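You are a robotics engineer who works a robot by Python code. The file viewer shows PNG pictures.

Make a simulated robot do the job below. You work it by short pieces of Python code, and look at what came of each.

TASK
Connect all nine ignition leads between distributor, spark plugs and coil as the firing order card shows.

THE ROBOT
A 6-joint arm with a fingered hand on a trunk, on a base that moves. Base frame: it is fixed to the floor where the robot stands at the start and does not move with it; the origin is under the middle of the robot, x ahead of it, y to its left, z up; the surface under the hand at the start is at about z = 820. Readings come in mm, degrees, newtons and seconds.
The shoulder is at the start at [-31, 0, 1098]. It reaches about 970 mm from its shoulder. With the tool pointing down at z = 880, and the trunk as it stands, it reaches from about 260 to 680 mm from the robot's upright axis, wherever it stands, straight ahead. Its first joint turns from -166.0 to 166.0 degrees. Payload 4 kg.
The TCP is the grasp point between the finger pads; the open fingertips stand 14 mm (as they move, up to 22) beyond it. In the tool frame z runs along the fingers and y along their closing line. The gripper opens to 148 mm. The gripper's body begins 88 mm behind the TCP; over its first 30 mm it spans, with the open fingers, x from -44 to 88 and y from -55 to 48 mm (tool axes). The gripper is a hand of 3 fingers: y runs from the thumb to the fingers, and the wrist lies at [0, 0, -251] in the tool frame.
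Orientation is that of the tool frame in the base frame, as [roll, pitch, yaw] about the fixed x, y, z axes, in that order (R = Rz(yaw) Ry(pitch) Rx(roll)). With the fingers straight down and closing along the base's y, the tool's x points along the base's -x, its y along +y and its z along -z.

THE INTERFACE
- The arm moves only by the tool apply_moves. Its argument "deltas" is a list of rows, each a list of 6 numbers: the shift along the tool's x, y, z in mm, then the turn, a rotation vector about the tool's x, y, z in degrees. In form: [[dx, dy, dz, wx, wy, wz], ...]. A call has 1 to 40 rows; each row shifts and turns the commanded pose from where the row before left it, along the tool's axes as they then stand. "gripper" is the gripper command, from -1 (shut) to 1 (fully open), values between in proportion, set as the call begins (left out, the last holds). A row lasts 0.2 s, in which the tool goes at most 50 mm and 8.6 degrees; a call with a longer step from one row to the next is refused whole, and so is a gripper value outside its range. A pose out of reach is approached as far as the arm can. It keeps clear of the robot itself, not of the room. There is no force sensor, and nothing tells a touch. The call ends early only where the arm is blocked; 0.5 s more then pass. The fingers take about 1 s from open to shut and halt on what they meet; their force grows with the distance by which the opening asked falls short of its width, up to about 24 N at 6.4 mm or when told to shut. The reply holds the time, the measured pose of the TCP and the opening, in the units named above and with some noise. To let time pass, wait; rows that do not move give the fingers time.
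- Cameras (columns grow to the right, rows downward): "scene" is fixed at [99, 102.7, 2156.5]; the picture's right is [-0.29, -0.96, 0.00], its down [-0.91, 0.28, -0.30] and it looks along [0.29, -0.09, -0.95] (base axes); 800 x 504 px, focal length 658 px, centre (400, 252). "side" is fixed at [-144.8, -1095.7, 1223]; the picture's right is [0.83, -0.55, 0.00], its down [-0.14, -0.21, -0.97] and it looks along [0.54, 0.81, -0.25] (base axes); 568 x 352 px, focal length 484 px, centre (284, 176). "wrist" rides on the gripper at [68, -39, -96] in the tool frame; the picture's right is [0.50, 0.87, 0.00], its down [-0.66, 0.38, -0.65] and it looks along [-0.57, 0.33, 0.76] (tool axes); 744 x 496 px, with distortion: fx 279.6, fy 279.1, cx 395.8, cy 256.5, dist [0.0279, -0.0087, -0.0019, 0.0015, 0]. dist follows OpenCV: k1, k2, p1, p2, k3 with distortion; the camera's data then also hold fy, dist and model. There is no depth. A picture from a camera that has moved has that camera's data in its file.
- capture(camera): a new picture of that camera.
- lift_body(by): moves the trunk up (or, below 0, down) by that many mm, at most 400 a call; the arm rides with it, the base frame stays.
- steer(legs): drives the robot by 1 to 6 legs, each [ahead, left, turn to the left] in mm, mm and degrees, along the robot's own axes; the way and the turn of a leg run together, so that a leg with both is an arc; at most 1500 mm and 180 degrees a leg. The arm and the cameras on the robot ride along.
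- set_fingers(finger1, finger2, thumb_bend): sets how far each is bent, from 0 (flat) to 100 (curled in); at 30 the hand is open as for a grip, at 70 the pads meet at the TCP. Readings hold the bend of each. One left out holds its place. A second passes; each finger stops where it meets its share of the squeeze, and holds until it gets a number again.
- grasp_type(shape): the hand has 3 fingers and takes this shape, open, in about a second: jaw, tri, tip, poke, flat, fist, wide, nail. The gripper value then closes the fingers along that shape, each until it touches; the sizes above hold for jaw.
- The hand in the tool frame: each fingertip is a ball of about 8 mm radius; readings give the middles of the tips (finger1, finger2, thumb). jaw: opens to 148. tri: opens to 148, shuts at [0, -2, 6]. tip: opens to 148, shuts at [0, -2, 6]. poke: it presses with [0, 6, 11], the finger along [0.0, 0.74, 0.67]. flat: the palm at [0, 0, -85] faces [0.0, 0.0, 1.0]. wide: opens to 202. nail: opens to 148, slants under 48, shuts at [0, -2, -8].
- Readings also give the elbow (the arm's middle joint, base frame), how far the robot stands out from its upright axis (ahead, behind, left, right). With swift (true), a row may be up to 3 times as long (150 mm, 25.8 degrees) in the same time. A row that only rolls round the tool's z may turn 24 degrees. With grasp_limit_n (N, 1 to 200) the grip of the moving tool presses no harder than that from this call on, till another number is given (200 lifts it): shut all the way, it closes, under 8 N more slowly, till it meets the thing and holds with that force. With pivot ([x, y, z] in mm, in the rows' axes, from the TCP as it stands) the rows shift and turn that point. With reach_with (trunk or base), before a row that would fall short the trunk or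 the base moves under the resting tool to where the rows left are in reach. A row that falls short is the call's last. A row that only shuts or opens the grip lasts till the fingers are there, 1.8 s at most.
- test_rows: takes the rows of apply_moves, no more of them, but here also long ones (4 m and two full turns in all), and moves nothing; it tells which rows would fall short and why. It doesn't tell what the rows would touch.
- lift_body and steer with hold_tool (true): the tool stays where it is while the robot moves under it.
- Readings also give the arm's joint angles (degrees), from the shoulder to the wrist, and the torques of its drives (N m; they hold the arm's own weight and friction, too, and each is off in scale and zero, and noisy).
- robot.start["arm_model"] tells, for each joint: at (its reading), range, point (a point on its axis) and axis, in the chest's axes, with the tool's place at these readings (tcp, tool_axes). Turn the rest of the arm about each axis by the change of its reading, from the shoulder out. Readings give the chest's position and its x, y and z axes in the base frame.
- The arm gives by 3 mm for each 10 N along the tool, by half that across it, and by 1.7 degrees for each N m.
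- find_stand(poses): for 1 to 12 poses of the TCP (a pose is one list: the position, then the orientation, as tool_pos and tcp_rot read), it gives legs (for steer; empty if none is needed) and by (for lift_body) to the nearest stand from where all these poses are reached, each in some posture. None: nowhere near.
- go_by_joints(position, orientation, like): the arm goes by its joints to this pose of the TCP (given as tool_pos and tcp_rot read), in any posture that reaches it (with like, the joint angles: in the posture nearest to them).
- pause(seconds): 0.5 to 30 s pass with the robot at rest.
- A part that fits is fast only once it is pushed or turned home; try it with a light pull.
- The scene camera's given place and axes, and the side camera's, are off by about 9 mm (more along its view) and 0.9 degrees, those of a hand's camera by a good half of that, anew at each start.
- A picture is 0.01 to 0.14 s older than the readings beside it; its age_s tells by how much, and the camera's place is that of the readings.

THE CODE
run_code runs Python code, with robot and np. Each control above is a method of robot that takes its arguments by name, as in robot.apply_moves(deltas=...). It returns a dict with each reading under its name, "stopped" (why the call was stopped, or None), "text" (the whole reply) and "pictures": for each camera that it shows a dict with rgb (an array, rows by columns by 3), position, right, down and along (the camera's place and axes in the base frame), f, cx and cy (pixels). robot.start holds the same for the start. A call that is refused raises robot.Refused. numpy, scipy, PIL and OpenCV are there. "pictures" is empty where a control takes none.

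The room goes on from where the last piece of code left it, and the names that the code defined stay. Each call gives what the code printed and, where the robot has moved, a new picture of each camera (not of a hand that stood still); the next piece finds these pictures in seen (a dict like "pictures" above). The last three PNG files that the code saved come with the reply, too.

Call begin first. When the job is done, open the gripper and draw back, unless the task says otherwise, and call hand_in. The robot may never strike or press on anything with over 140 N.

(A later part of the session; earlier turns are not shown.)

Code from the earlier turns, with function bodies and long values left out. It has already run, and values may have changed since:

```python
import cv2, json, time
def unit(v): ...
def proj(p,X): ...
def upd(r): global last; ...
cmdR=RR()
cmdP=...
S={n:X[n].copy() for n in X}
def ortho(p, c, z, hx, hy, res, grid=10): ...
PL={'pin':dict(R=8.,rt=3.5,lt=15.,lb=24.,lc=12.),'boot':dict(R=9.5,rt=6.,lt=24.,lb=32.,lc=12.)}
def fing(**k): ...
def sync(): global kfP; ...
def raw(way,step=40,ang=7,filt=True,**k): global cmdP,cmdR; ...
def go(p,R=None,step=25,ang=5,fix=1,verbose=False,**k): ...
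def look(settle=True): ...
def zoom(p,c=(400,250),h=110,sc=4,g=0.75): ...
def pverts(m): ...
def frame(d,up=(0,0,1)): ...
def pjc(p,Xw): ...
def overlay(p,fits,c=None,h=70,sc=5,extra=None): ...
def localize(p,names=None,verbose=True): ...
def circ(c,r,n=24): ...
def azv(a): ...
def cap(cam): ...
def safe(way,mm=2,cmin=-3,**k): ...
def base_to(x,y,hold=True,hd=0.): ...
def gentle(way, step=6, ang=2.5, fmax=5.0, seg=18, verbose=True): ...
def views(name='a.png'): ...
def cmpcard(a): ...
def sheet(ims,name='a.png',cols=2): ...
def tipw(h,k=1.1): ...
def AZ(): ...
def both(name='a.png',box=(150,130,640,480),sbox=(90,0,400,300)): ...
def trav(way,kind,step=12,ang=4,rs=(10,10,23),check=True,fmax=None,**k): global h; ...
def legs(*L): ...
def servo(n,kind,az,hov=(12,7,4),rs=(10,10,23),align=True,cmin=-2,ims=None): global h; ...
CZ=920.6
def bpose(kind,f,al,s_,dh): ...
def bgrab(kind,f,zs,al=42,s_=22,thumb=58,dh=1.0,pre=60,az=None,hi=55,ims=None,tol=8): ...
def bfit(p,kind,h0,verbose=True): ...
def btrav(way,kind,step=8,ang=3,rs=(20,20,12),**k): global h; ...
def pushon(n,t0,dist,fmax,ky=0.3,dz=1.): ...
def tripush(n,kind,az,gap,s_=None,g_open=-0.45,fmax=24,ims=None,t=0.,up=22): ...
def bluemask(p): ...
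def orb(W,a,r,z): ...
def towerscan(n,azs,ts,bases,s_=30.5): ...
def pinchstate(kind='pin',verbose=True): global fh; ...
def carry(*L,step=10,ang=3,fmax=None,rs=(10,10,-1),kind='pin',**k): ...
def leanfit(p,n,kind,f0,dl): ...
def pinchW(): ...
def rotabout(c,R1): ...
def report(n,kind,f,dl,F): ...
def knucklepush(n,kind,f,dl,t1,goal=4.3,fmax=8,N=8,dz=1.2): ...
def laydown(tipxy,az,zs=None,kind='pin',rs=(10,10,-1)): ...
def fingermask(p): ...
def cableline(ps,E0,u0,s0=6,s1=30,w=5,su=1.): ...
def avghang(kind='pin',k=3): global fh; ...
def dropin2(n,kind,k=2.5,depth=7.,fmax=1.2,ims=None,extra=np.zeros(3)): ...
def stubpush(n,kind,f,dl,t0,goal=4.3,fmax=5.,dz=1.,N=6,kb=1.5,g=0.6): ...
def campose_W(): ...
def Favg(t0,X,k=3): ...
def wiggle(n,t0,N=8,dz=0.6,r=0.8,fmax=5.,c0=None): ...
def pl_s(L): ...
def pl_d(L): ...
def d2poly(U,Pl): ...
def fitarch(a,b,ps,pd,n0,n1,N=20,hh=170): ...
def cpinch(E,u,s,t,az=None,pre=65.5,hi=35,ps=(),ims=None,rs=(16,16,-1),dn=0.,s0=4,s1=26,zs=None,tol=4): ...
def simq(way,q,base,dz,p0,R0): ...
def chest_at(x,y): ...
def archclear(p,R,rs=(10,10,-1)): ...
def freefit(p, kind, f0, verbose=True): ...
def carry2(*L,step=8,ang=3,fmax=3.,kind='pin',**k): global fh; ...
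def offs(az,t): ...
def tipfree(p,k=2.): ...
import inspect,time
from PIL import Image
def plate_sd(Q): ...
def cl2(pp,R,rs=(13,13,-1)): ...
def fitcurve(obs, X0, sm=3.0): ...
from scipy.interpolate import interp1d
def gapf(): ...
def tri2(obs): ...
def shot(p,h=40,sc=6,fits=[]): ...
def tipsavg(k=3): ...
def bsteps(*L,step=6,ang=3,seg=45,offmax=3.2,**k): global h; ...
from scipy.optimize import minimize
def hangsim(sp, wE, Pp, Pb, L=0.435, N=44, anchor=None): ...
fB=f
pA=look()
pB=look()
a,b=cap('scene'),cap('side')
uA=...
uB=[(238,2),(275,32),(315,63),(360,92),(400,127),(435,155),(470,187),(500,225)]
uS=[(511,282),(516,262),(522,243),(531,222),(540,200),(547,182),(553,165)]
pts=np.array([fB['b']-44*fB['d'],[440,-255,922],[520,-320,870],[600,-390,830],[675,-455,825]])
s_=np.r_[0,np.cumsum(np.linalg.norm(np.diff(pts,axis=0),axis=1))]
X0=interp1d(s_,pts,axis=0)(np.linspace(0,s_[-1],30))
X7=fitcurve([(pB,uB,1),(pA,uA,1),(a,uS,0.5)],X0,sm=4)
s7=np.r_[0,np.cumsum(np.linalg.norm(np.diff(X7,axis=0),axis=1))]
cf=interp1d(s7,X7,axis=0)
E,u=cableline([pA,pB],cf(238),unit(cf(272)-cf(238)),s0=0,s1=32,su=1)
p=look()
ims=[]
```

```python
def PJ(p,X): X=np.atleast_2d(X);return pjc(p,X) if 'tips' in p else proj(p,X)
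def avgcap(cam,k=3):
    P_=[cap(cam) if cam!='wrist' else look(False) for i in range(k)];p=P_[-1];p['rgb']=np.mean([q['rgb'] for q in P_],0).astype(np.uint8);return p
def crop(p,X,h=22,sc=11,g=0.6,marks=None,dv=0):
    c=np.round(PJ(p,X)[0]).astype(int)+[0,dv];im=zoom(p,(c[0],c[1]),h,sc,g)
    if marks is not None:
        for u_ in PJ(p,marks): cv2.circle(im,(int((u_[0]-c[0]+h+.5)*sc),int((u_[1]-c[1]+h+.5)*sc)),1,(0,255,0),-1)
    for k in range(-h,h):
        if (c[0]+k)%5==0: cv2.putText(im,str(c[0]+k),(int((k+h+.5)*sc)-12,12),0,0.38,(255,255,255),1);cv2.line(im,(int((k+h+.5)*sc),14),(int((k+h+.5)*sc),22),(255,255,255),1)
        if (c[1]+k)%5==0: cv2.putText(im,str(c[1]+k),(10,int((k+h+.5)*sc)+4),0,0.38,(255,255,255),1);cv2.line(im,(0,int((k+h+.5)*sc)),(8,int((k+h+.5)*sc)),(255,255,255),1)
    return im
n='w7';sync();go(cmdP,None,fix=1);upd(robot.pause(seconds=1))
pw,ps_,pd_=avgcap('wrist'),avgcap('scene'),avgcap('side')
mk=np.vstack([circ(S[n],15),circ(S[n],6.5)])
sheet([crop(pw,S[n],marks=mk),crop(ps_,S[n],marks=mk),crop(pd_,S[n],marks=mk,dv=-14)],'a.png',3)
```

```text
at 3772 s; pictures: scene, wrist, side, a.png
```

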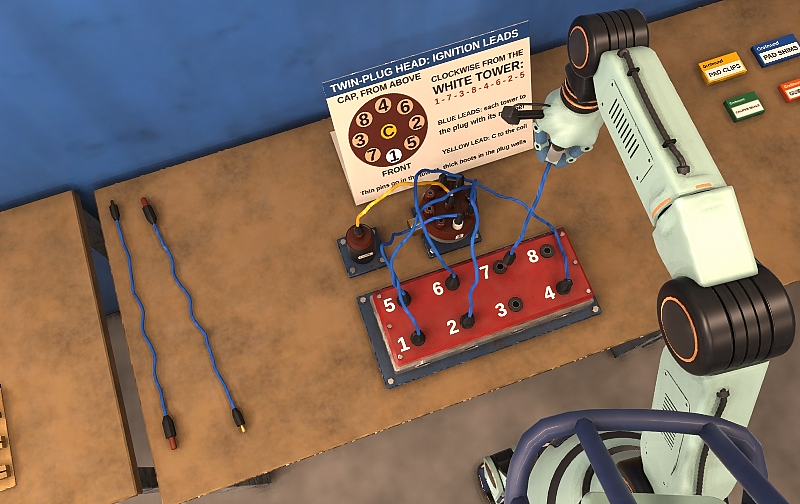

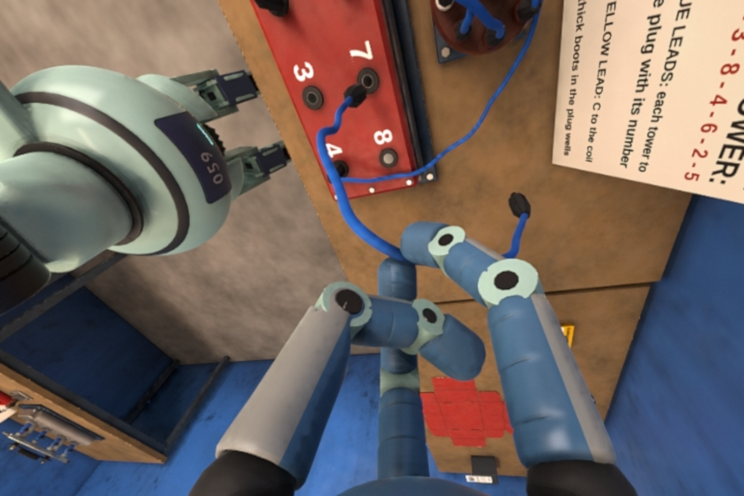

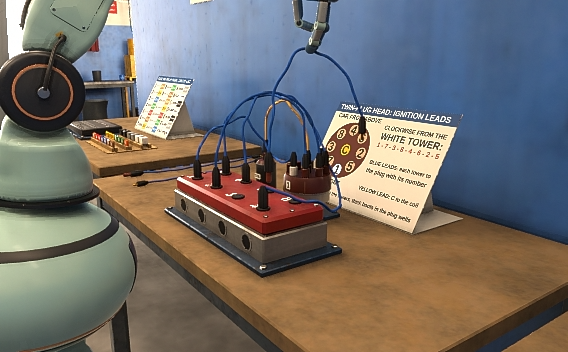

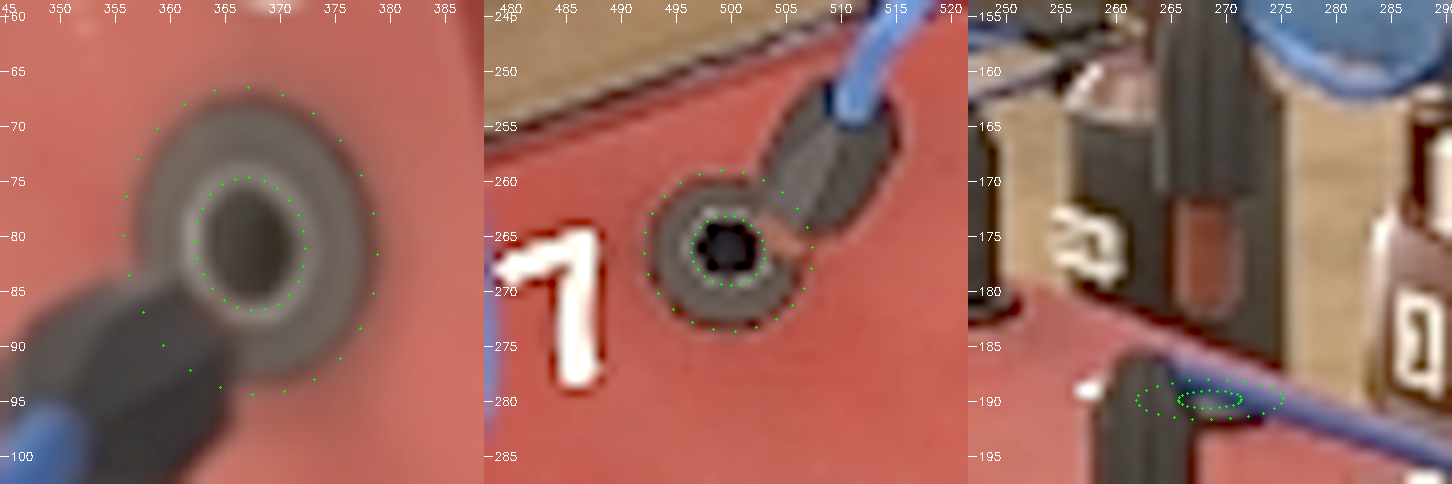

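```python
from scipy.spatial import ConvexHull
from scipy.ndimage import map_coordinates
def silpts(p,b,d,kind='boot',step=1.0):
    m=PL[kind];V=pverts(m);F=frame(d);out=[]
    hulls=[]
    for Vk in V:
        U=PJ(p,b+Vk@F.T);hulls.append(U[ConvexHull(U).vertices])
    for k,Hh in enumerate(hulls):
        o=hulls[1-k].astype(np.float32)
        for i in range(len(Hh)):
            A,B=Hh[i],Hh[(i+1)%len(Hh)];l=np.linalg.norm(B-A);t=(B-A)/max(l,1e-9);nn=np.array([t[1],-t[0]]);N=max(1,int(np.ceil(l/step)))
            for j in range(N):
                q=A+(B-A)*(j+.5)/N
                if k==1 and cv2.pointPolygonTest(o,(float(q[0]),float(q[1])),False)>=0: continue
                out.append((*q,*nn,l/N,k))
    return np.array(out)
def edgescore(p,b,d,kind='boot'):
    if 'f32' not in p: p['f32']=(np.sqrt(p['rgb']/255.)).astype(np.float32)
    Z=silpts(p,b,d,kind);I=p['f32'];sm=lambda U:np.stack([map_coordinates(I[...,c],[U[:,1],U[:,0]],order=1) for c in range(3)],1)
    a_,b_=sm(Z[:,:2]+0.8*Z[:,2:4]),sm(Z[:,:2]-0.8*Z[:,2:4]);g=np.minimum(np.linalg.norm(a_-b_,axis=1),0.16)
    ok=np.where(Z[:,5]==0,(a_.sum(1)>b_.sum(1))|(b_[:,0]-b_[:,1]<0.03),1)
    return float((g*ok*Z[:,4]).sum())
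def fit3(ps,tip0,d0,kind='boot',r=3.,verbose=True):
    lt=PL[kind]['lt']
    def un(x): d=unit(np.r_[x[3:5]/50,-1]);return x[:3]-d*lt,d
    c=lambda x:-sum(edgescore(p,*un(x),kind) for p in ps)
    x0=np.r_[tip0,np.array(d0[:2])*50];rs_=np.random.RandomState(0);st=[x0]+[x0+np.r_[rs_.randn(3)*r,rs_.randn(2)*1.5] for i in range(40)]
    st=sorted(st,key=c)[:3];res=[minimize(c,x,method='Nelder-Mead',options=dict(initial_simplex=x+np.vstack([np.zeros(5),np.eye(5)*1.5]),xatol=0.1,fatol=0.01,maxfev=300)) for x in st];r_=min(res,key=lambda r:r.fun)
    b,d=un(r_.x)
    if verbose: print('tip-S',(r_.x[:3]-S[n]).round(1),'d',d[:2].round(3),'score %.1f'%-r_.fun)
    return dict(b=b,d=d,tip=r_.x[:3],kind=kind)
def show3(ps,f,name='a.png',h=22,sc=11):
    ims=[]
    for p in ps:
        X=f['b']-f['d']*4;im=crop(p,X,h,sc,marks=circ(S[n],6.5));c=np.round(PJ(p,X)[0]).astype(int)
        for z in silpts(p,f['b'],f['d'],f['kind'],1.5): cv2.circle(im,(int((z[0]-c[0]+h+.5)*sc),int((z[1]-c[1]+h+.5)*sc)),1,(255,255,0),-1)
        ims.append(im)
    sheet(ims,name,3)
def three(): return [look(False),cap('scene'),cap('side')]
tip0=tri2([(ps_,(504.3,264.3)),(pd_,(268.3,182.3))])[0];print(tip0-S[n])
t_=time.time();upd(robot.pause(seconds=8));G=[]
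for i in range(3): G.append(three());upd(robot.apply_moves(deltas=[[0]*6]))
for ps in G: f=fit3(ps,tip0,[0,0,-1])
print(time.time()-t_);show3(ps,f)
```

```text
[-3.52 -5.21 19.2 ]
tip-S [-3.8 -6.9 21.6] d [0.   0.02] score 28.8
tip-S [-3.9 -6.9 21.6] d [-0.    0.02] score 28.6
tip-S [-3.9 -6.3 21.4] d [0.   0.04] score 28.8
24.82765221595764
at 3782 s; pictures: scene, wrist, side, a.png
```

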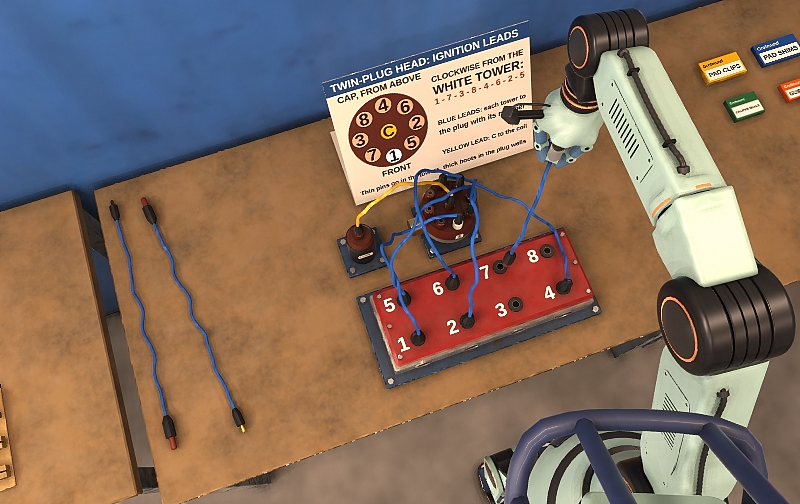

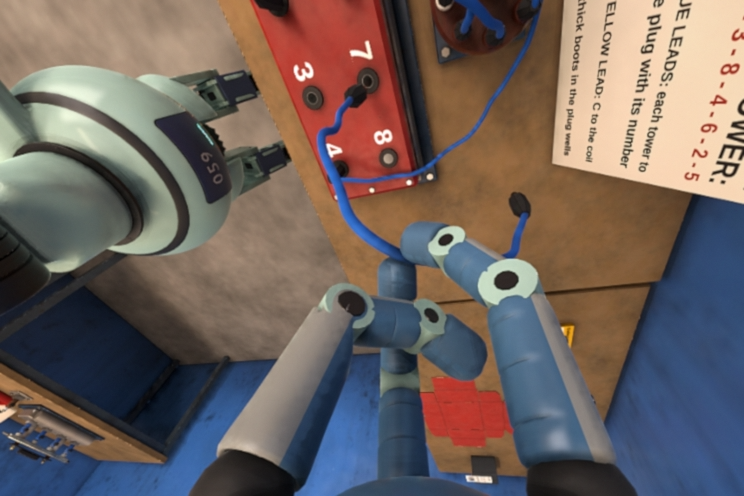

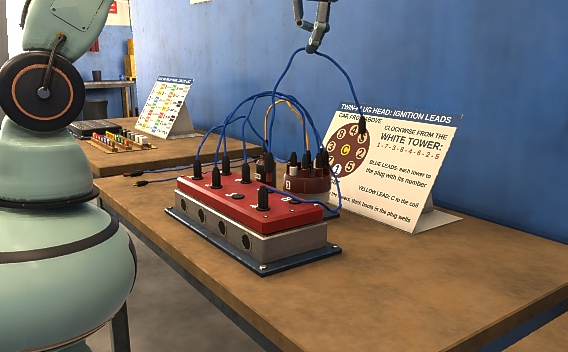

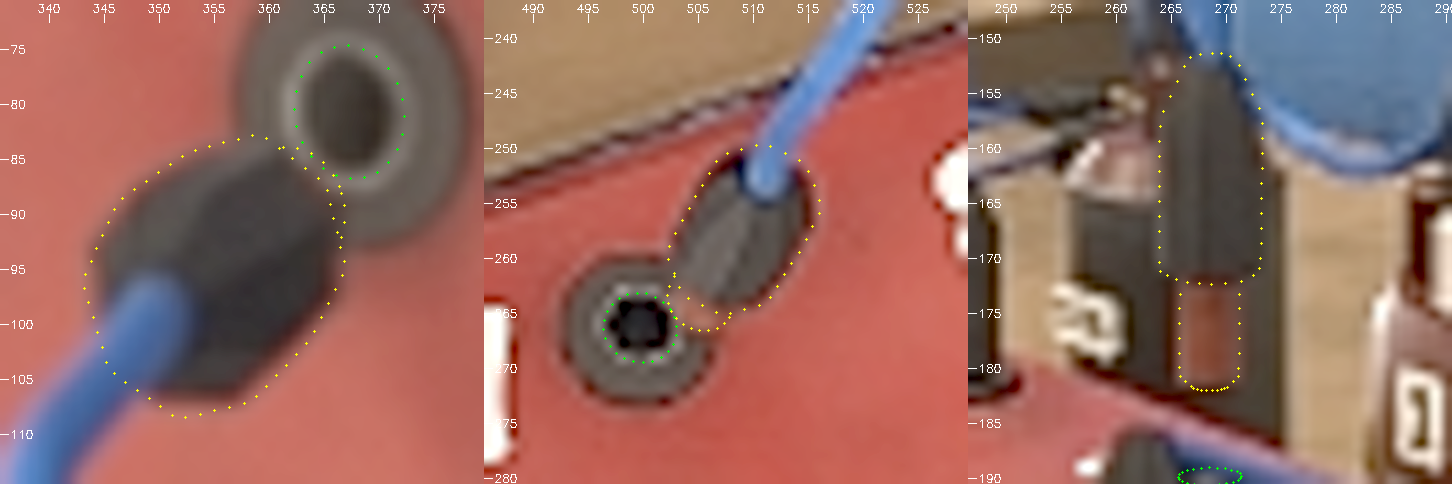

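```python
def nudge(dv,step=0.8): raw([(cmdP+dv,None)],step,1,filt=False)
nudge([3.9,6.7,-17],0.9);upd(robot.pause(seconds=8));G=[]
for i in range(2): G.append(three());upd(robot.apply_moves(deltas=[[0]*6]))
for ps in G: f=fit3(ps,S[n]+[0,0,4.5],[0,0.02,-1],r=2)
show3(ps,f)
```

```text
tip-S [0.5 0.2 5.3] d [-0.    0.03] score 26.3
tip-S [0.8 1.1 5.2] d [0.   0.04] score 26.5
at 3796 s; pictures: scene, wrist, side, a.png
```

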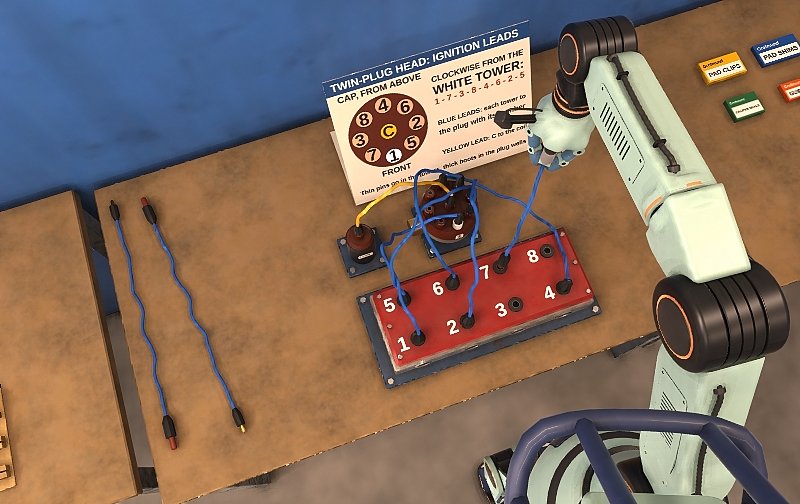

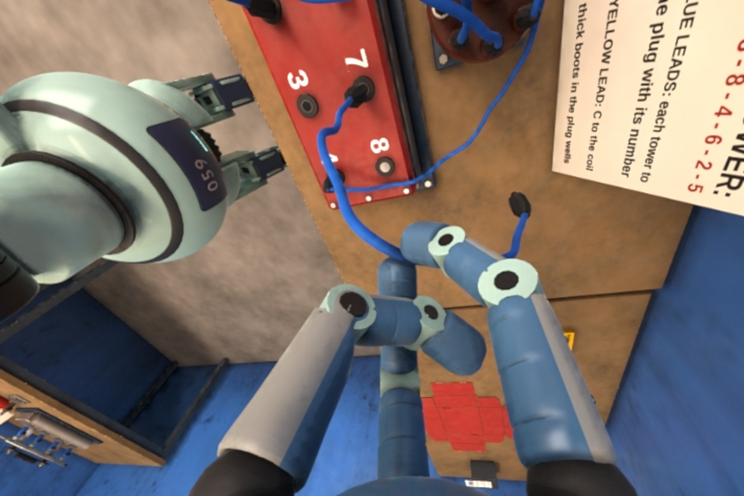

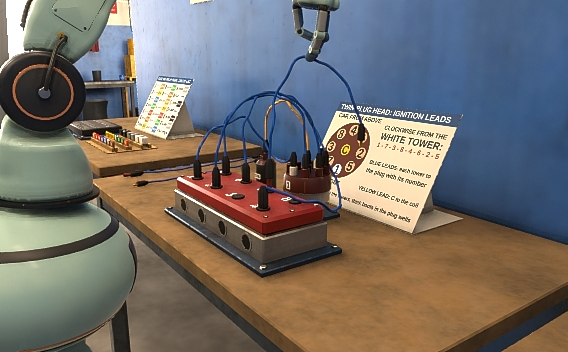

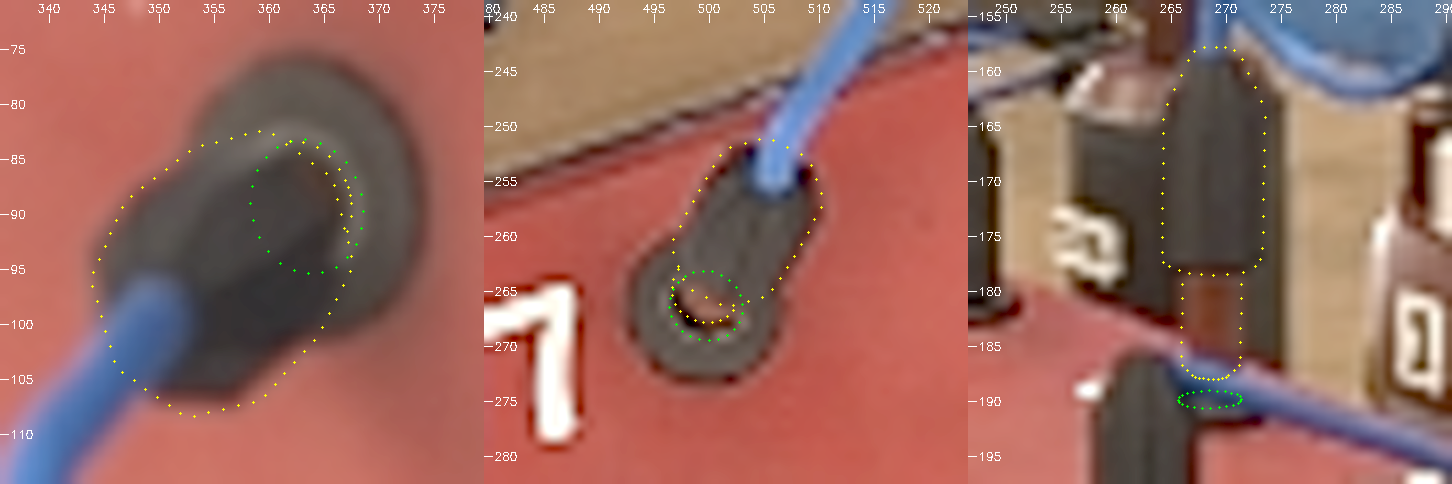

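```python
nudge([-0.5,-0.5,-2],0.7);nudge([0,0,-12],1.0);upd(robot.pause(seconds=1.5))
ps=three();f=fit3(ps,S[n]+[0,0,-5],[0,0.02,-1],r=3);show3(ps,f);print(gapf())
```

```text
tip-S [-0.6  0.4 -6.3] d [ 0.03 -0.01] score 24.6
19.02734873806648
at 3801 s; pictures: scene, wrist, side, a.png
```

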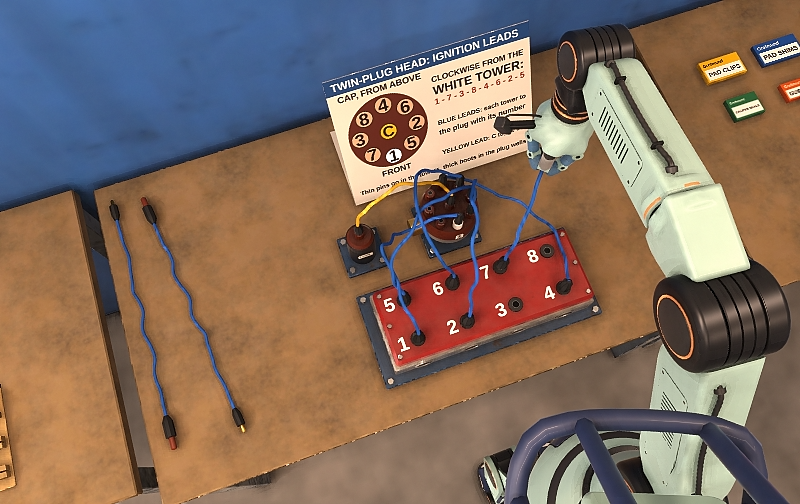

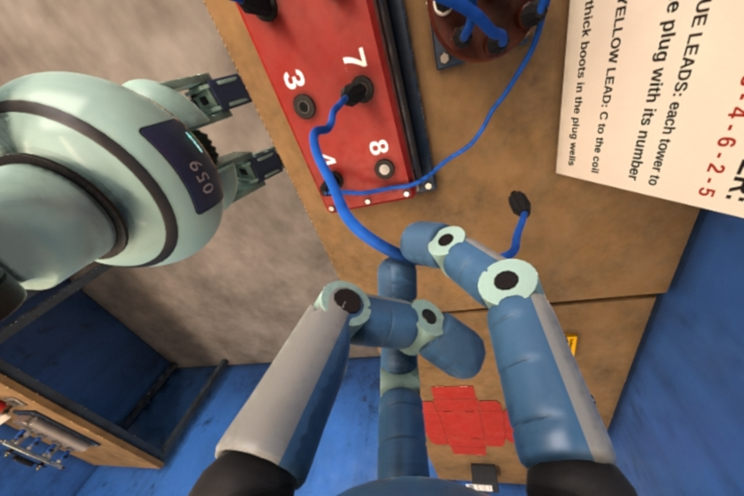

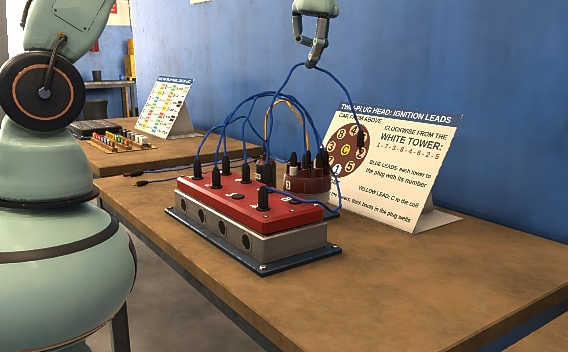

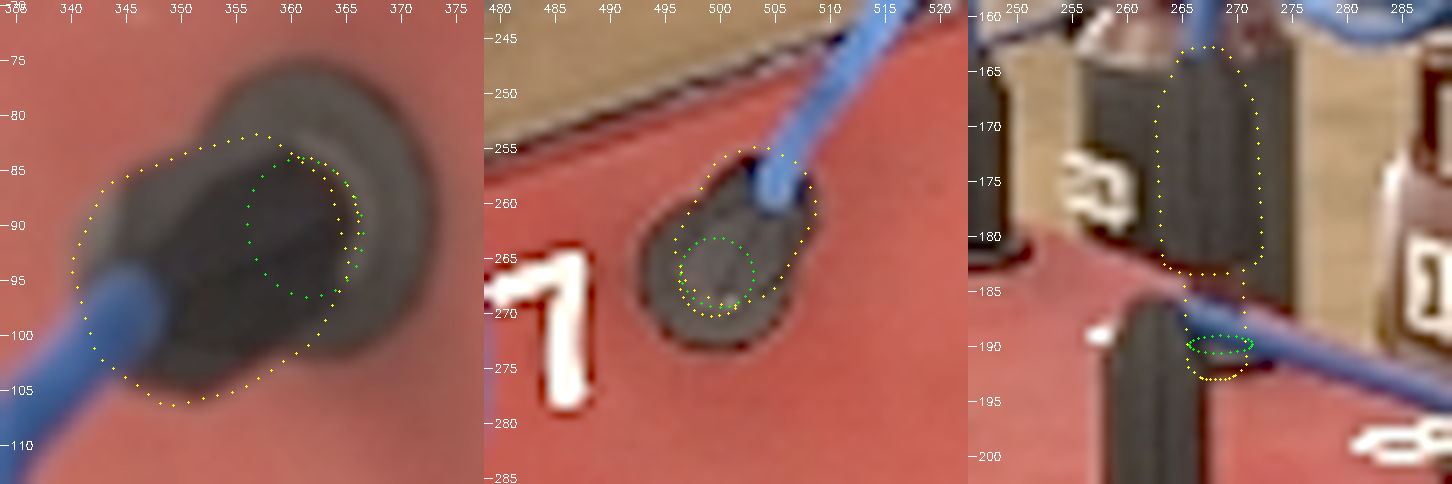

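```python
def circle(c0,c1,r,turns=2,N=12,step=8):
    way=[]
    for i in range(1,turns*N+1):
        k=i/(turns*N);rr=r*min(1,i/3,(turns*N-i)/3);way.append((c0+(c1-c0)*k+azv(360*i/N)*rr,None))
    raw([(w[0],cmdR.copy()) for w in way],step,1,filt=False)
circle(cmdP.copy(),cmdP+[4,-3,-10],10);upd(robot.pause(seconds=1))
ps=three();f=fit3(ps,S[n]+[0,0,-11],[0,0.0,-1],r=3);show3(ps,f);print(gapf())
```

```text
tip-S [-0.8 -0.4 -5.8] d [ 0.03 -0.02] score 25.1
19.02734873806648
at 3808 s; pictures: scene, wrist, side, a.png
```

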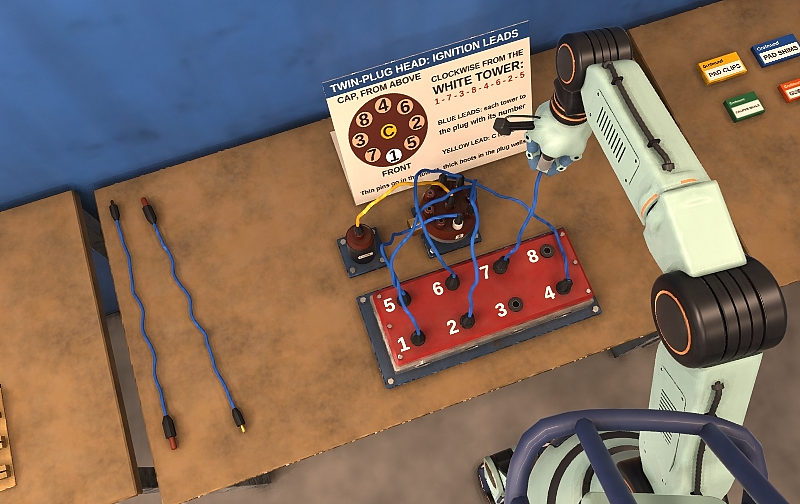

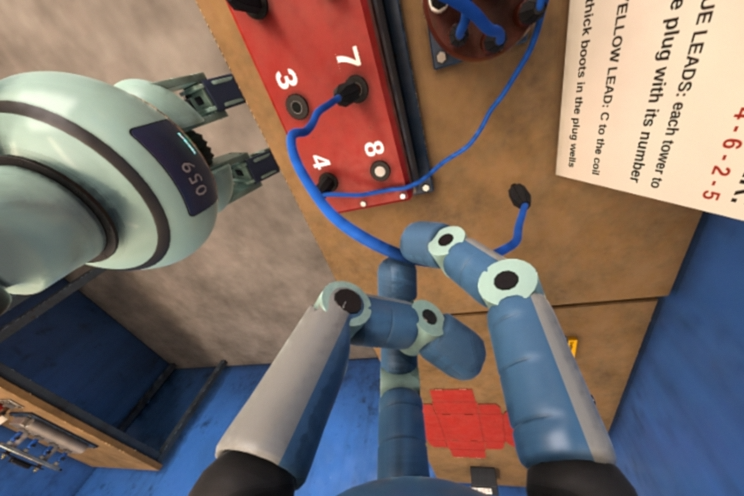

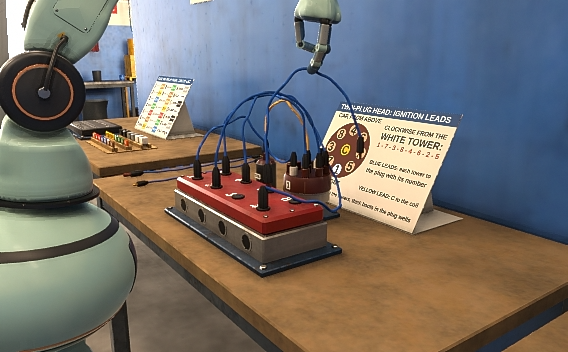

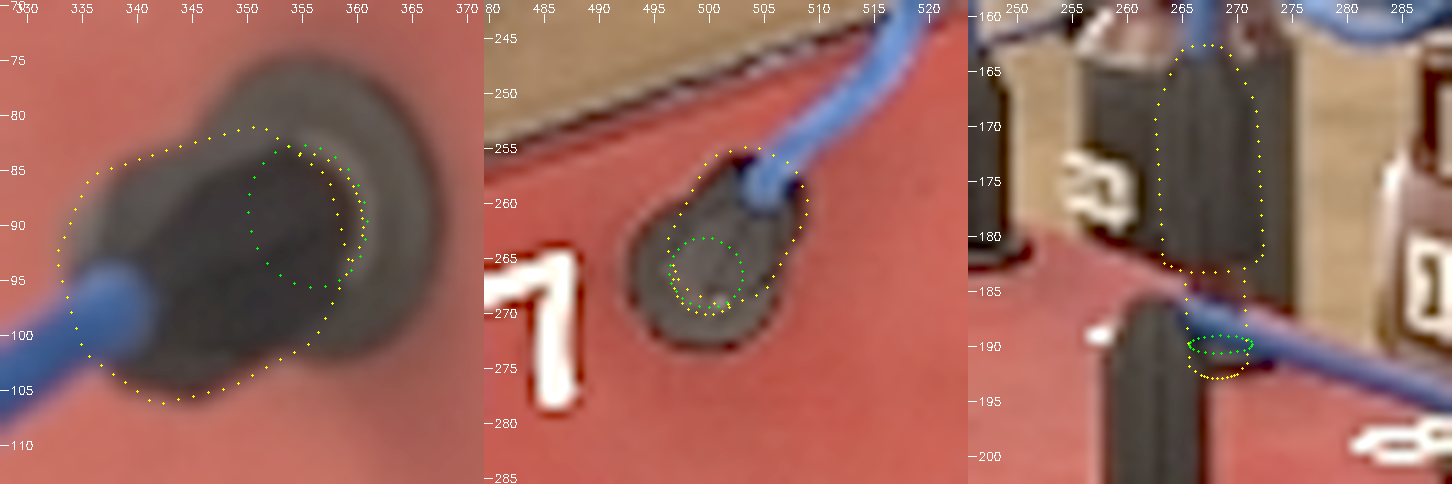

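```python
cA=cmdP.copy()
for dv,r in (([16,-10,0],16),([14,-10,-3],22)):
    circle(cmdP.copy(),cmdP+dv,r,turns=2,step=12);upd(robot.pause(seconds=1))
    ps=three();f=fit3(ps,f['tip']-[0,0,2],f['d'],r=3);print(gapf())
show3(ps,f)
```

```text
tip-S [-1.7 -0.5 -5.5] d [ 0. -0.] score 26.7
19.02734873806648
tip-S [-3.  -5.4 -6.3] d [-0.02  0.03] score 14.3
19.02734873806648
at 3824 s; pictures: scene, wrist, side, a.png
```

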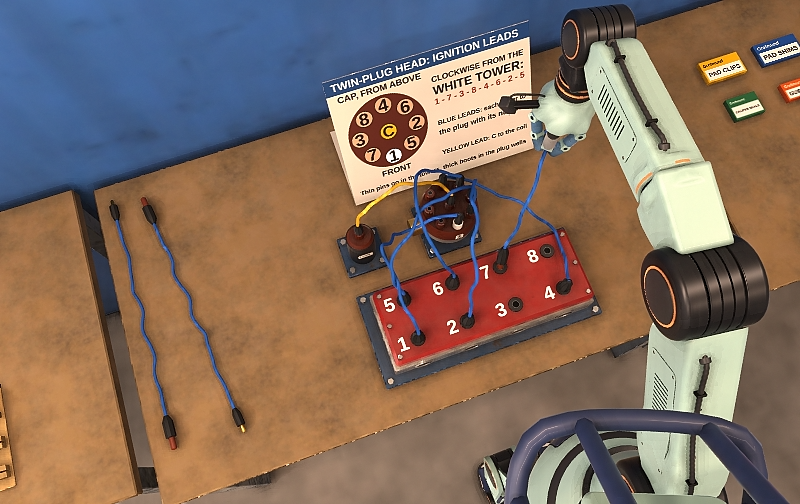

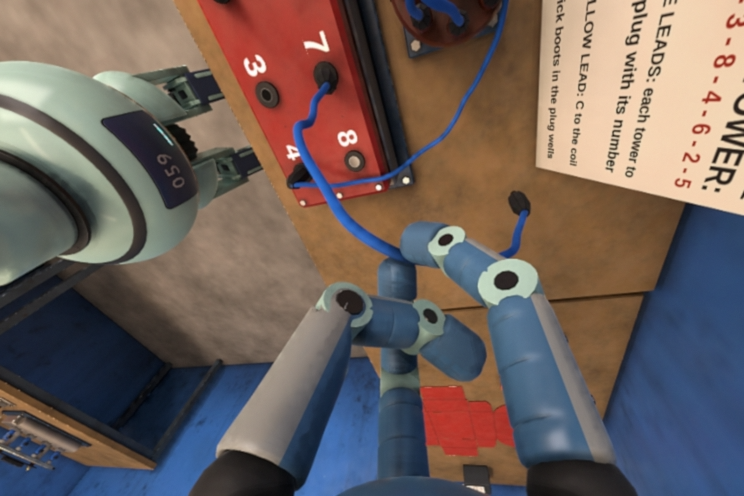

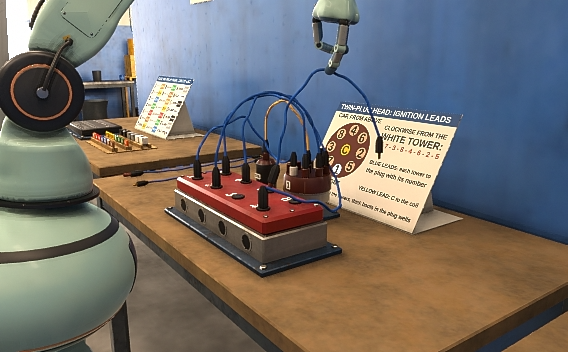

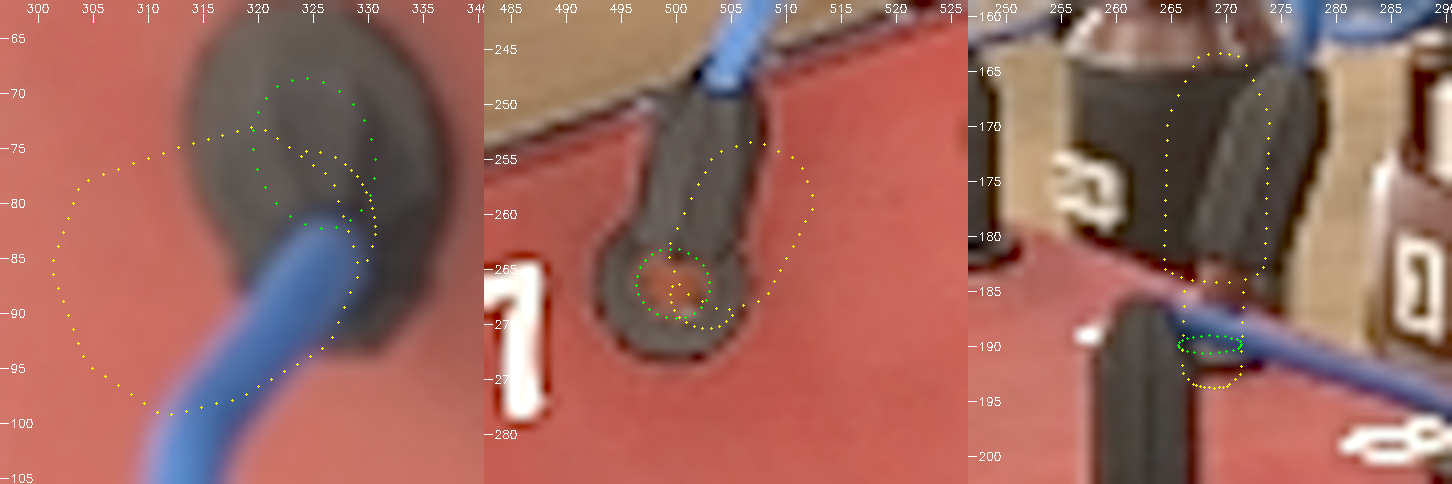

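```python
def bootmoment(tilt,zr,dx,zt=826.,L=0.435,N=44,wE=280,guess=1):
    ds=L/N;th_b=np.radians(90-tilt)
    def pts(th): return np.vstack([[0,0],np.cumsum(np.c_[np.cos(th),np.sin(th)]*ds,0)])
    def E(th):
        X=pts(th);e=0.5*(np.sum(np.diff(th)**2)+2*(th[0]-th_b)**2)/ds+wE*ds*X[:,1].sum()+2e4*np.sum(np.minimum(X[:,1]-(zt-zr)/1000,0)**2)+1e5*(X[-1,1]-(zt-zr)/1000)**2
        if dx: e+=1e5*(X[-1,0]-dx/1000)**2
        return e
    r=minimize(E,np.linspace(th_b,-1.2,N),method='L-BFGS-B',options=dict(maxfun=60000));X=pts(r.x)
    return round(float((th_b-r.x[0])/ds*2),1),round(float(X[-1,0]*1000)),round(float(2e5*(dx/1000-X[-1,0])),0) if dx else 0
print('first try',bootmoment(37,1075,305),'lifted level',bootmoment(90,1070,330))
for dx in (None,150,200,250,300,330): print(dx,[bootmoment(t_,975+20*np.cos(np.radians(t_)),dx) for t_ in (45,30,0)],'on cover',bootmoment(0,995,dx,zt=928))
```

```text
first try (22.1, 305, 52.0) lifted level (3.1, 330, -85.0)
None [(14.3, 373, 0), (15.7, 351, 0), (18.1, 293, 0)] on cover (15.3, 357, 0)
150 [(4.9, 150, -25.0), (7.5, 150, -30.0), (12.1, 150, -35.0)] on cover (4.3, 150, -58.0)
200 [(4.1, 200, -40.0), (7.1, 200, -40.0), (12.6, 200, -34.0)] on cover (4.6, 200, -61.0)
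250 [(4.3, 250, -51.0), (7.6, 250, -46.0), (14.5, 250, -25.0)] on cover (6.0, 250, -59.0)
300 [(5.6, 300, -58.0), (9.6, 300, -44.0), (19.1, 300, 9.0)] on cover (8.6, 300, -48.0)
330 [(7.2, 330, -58.0), (12.2, 330, -32.0), (25.4, 330, 80.0)] on cover (11.2, 330, -33.0)
at 3824 s; pictures: none, as the robot has not moved
```

```python
for tgt in ((np.array([478.,-255,1212]),138,-8),(np.array([470.,-250,1240]),138,-8),(np.array([400.,-228,1238]),138,-6)):
    way=legs(tgt);print(safe(way,rs=(10,10,-1)),archclear(*way[-1])[0]);ok=gentle(way,step=4,seg=40,fmax=3.2,verbose=False);assert ok and gapf()>16.3
upd(robot.pause(seconds=3))
for tgt in ((np.array([402.,-230,1214]),138,-6),(np.array([455.,-275,1175]),138,-4),(np.array([515.,-322,1080]),138,0),(np.array([545.,-346,960]),138,0),(np.array([553.,-353,868]),138,0)):
    way=legs(tgt);safe(way,rs=(10,10,-1));ok=gentle(way,step=6,seg=40,fmax=3.2,verbose=False);assert ok and gapf()>16.3
a,b=views()
```

```text
{'q': [3.0, 22.0, 0.0, 74.0, 5.0, 86.0, 38.0], 'margin': 29.4, 'err': 0.0, 'jump': 5.7, 'clear': [(212.7, 'plug T5', 'finger'), (215.9, 'plug T2', 'finger'), (223.4, 'plug T1', 'finger')]} (123, '2', 'f1')
{'q': [3.0, 21.0, 0.0, 72.0, 5.0, 89.0, 39.0], 'margin': 25.8, 'err': 0.0, 'jump': 3.0, 'clear': [(238.6, 'plug T5', 'finger'), (242.6, 'plug T2', 'finger'), (247.2, 'plug T1', 'finger')]} (137, '2', 'f1')
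{'q': [-0.0, 8.0, 0.0, 90.0, 4.0, 82.0, 42.0], 'margin': 28.7, 'err': 0.0, 'jump': 6.4, 'clear': [(240.6, 'plug T5', 'finger'), (247.0, 'plug T1', 'finger'), (247.8, 'plug T2', 'finger')]} (125, '2', 'f1')
at 3866 s; pictures: scene, wrist, side, a.png
```

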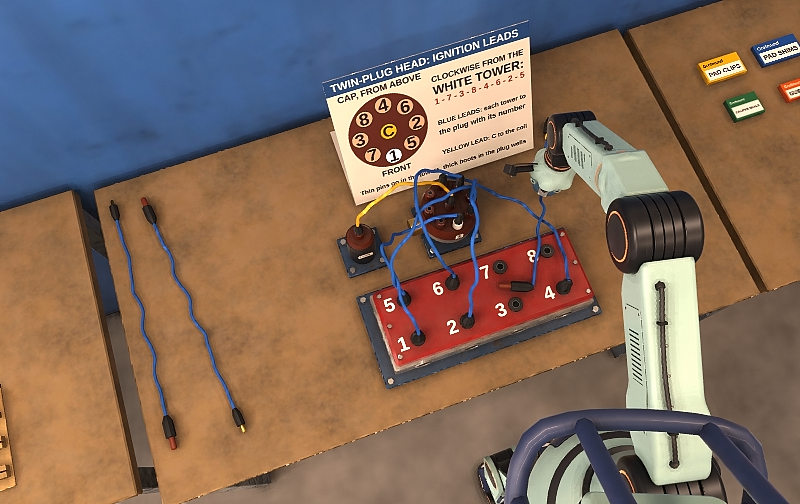

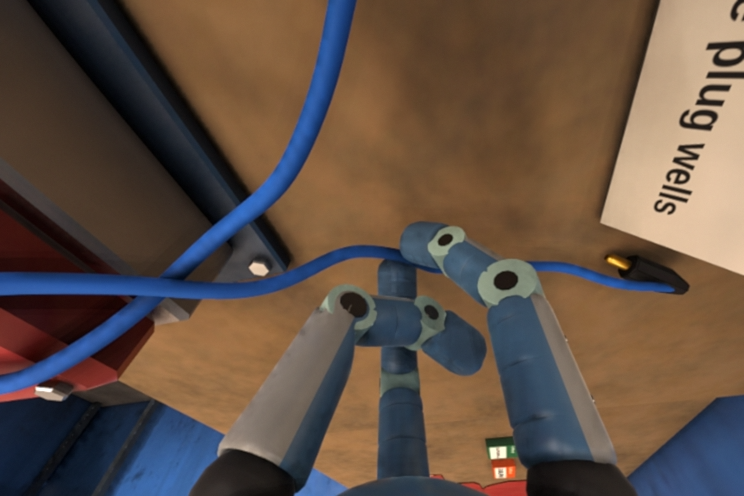

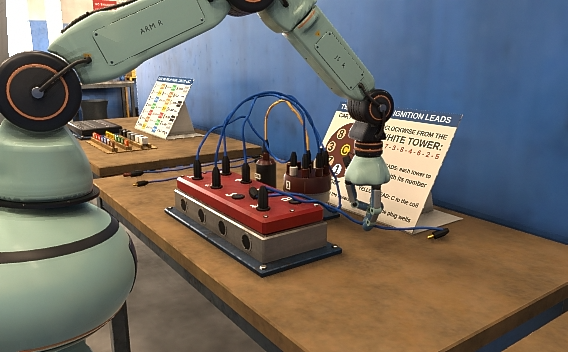

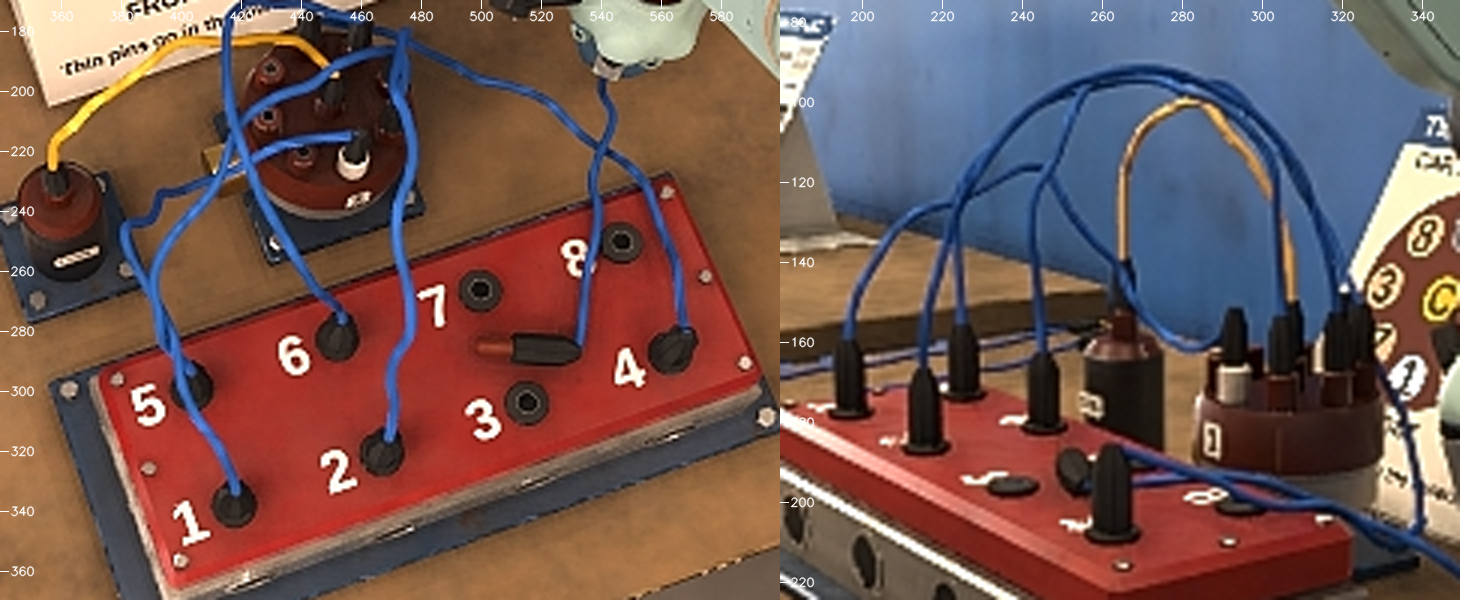

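```python
ims=[]
for tgt in ((np.array([553.,-385,872]),136,0),(np.array([550.,-412,868]),134,0)):
    way=legs(tgt);safe(way,rs=(10,10,-1));ok=gentle(way,step=4,seg=20,fmax=3.2,verbose=False);assert ok and gapf()>16.3
    a=cap('scene');ims.append(cv2.resize(a['rgb'][110:330,450:650],None,fx=3,fy=3,interpolation=cv2.INTER_CUBIC))
sheet(ims)
```

```text
at 3871 s; pictures: scene, wrist, side, a.png
```

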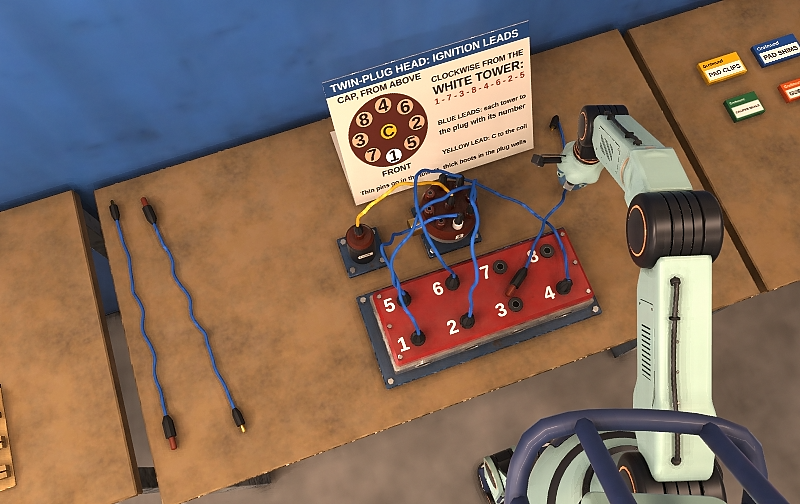

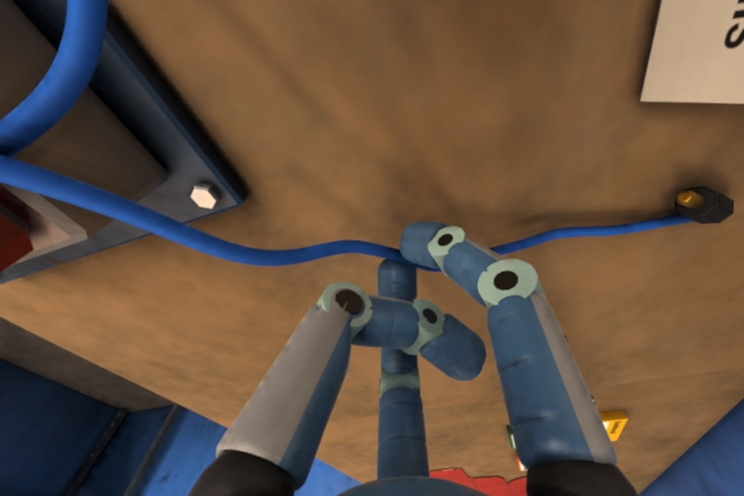

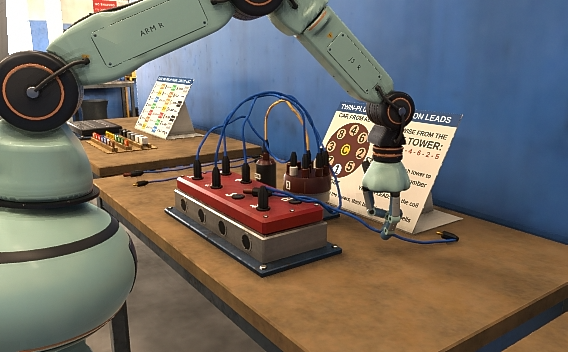

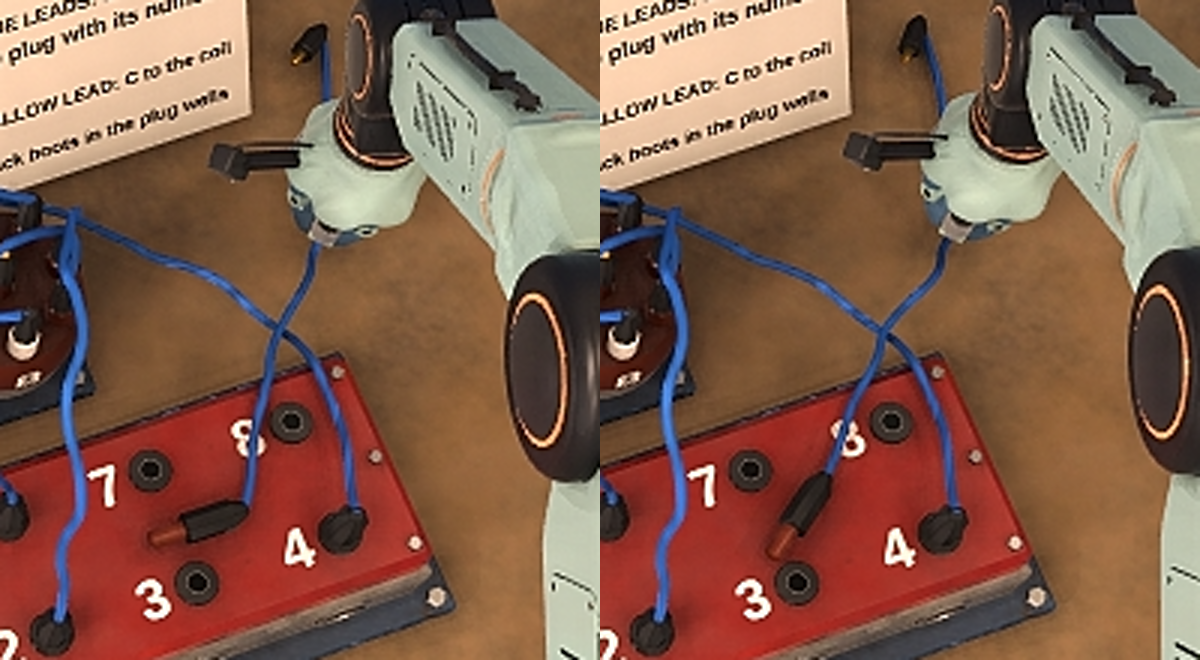

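```python
fing(finger1=60,finger2=60);sync();go(cmdP+[0,0,60],None,step=6,fix=0)
way=legs((np.array([480.,-340,1030]),134,-10));safe(way,rs=(22,22,-1))
for w in way: go(*w,step=12,ang=5,fix=0)
fing(finger1=50,finger2=50);fing(thumb_bend=58);fing(finger1=61,finger2=61,thumb_bend=58)
base_to(-110,-200)
way=legs((np.array([366.,-215,995]),130,-38));print(safe(way,rs=(26,26,31)))
for w in way: go(*w,step=12,ang=5,fix=0)
go(cmdP,None,fix=1);pA=look();dl=localize(pA)
Image.fromarray(ortho(pA,(360,-210),CZ+9,70,70,0.2)).save('a.png')
```

```text
bend [60.0, 60.0, 100.0] tips [[22.9, 12.7, 6.4], [-22.7, 12.7, 5.9], [0.7, 28.1, -38.3]]
bend [50.0, 50.0, 100.0] tips [[38.3, 21.9, 5.8], [-39.1, 21.8, 6.0], [0.4, 29.3, -38.2]]
bend [50.0, 50.0, 63.0] tips [[38.3, 21.9, 5.8], [-39.1, 21.8, 6.0], [-0.5, -9.6, -2.3]]
bend [61.0, 61.0, 57.0] tips [[22.1, 13.4, 5.7], [-21.1, 11.6, 6.0], [0.1, -31.4, 6.0]]
base [-105.2, -200.9, -0.0] None []
{'q': [13.0, 45.0, 0.0, 82.0, 23.0, 82.0, 27.0], 'margin': 32.7, 'err': 0.0, 'jump': 2.7, 'clear': [(34.3, 'plug w4', 'finger'), (53.3, 'head', 'finger'), (87.9, 'plug T5', 'finger')]}
rings [('w3', [-1.4, -0.3]), ('w7', [-0.8, -0.3])] -> true minus believed [ 0.67  0.24 -0.86]
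at 3888 s; pictures: scene, wrist, side, a.png
```

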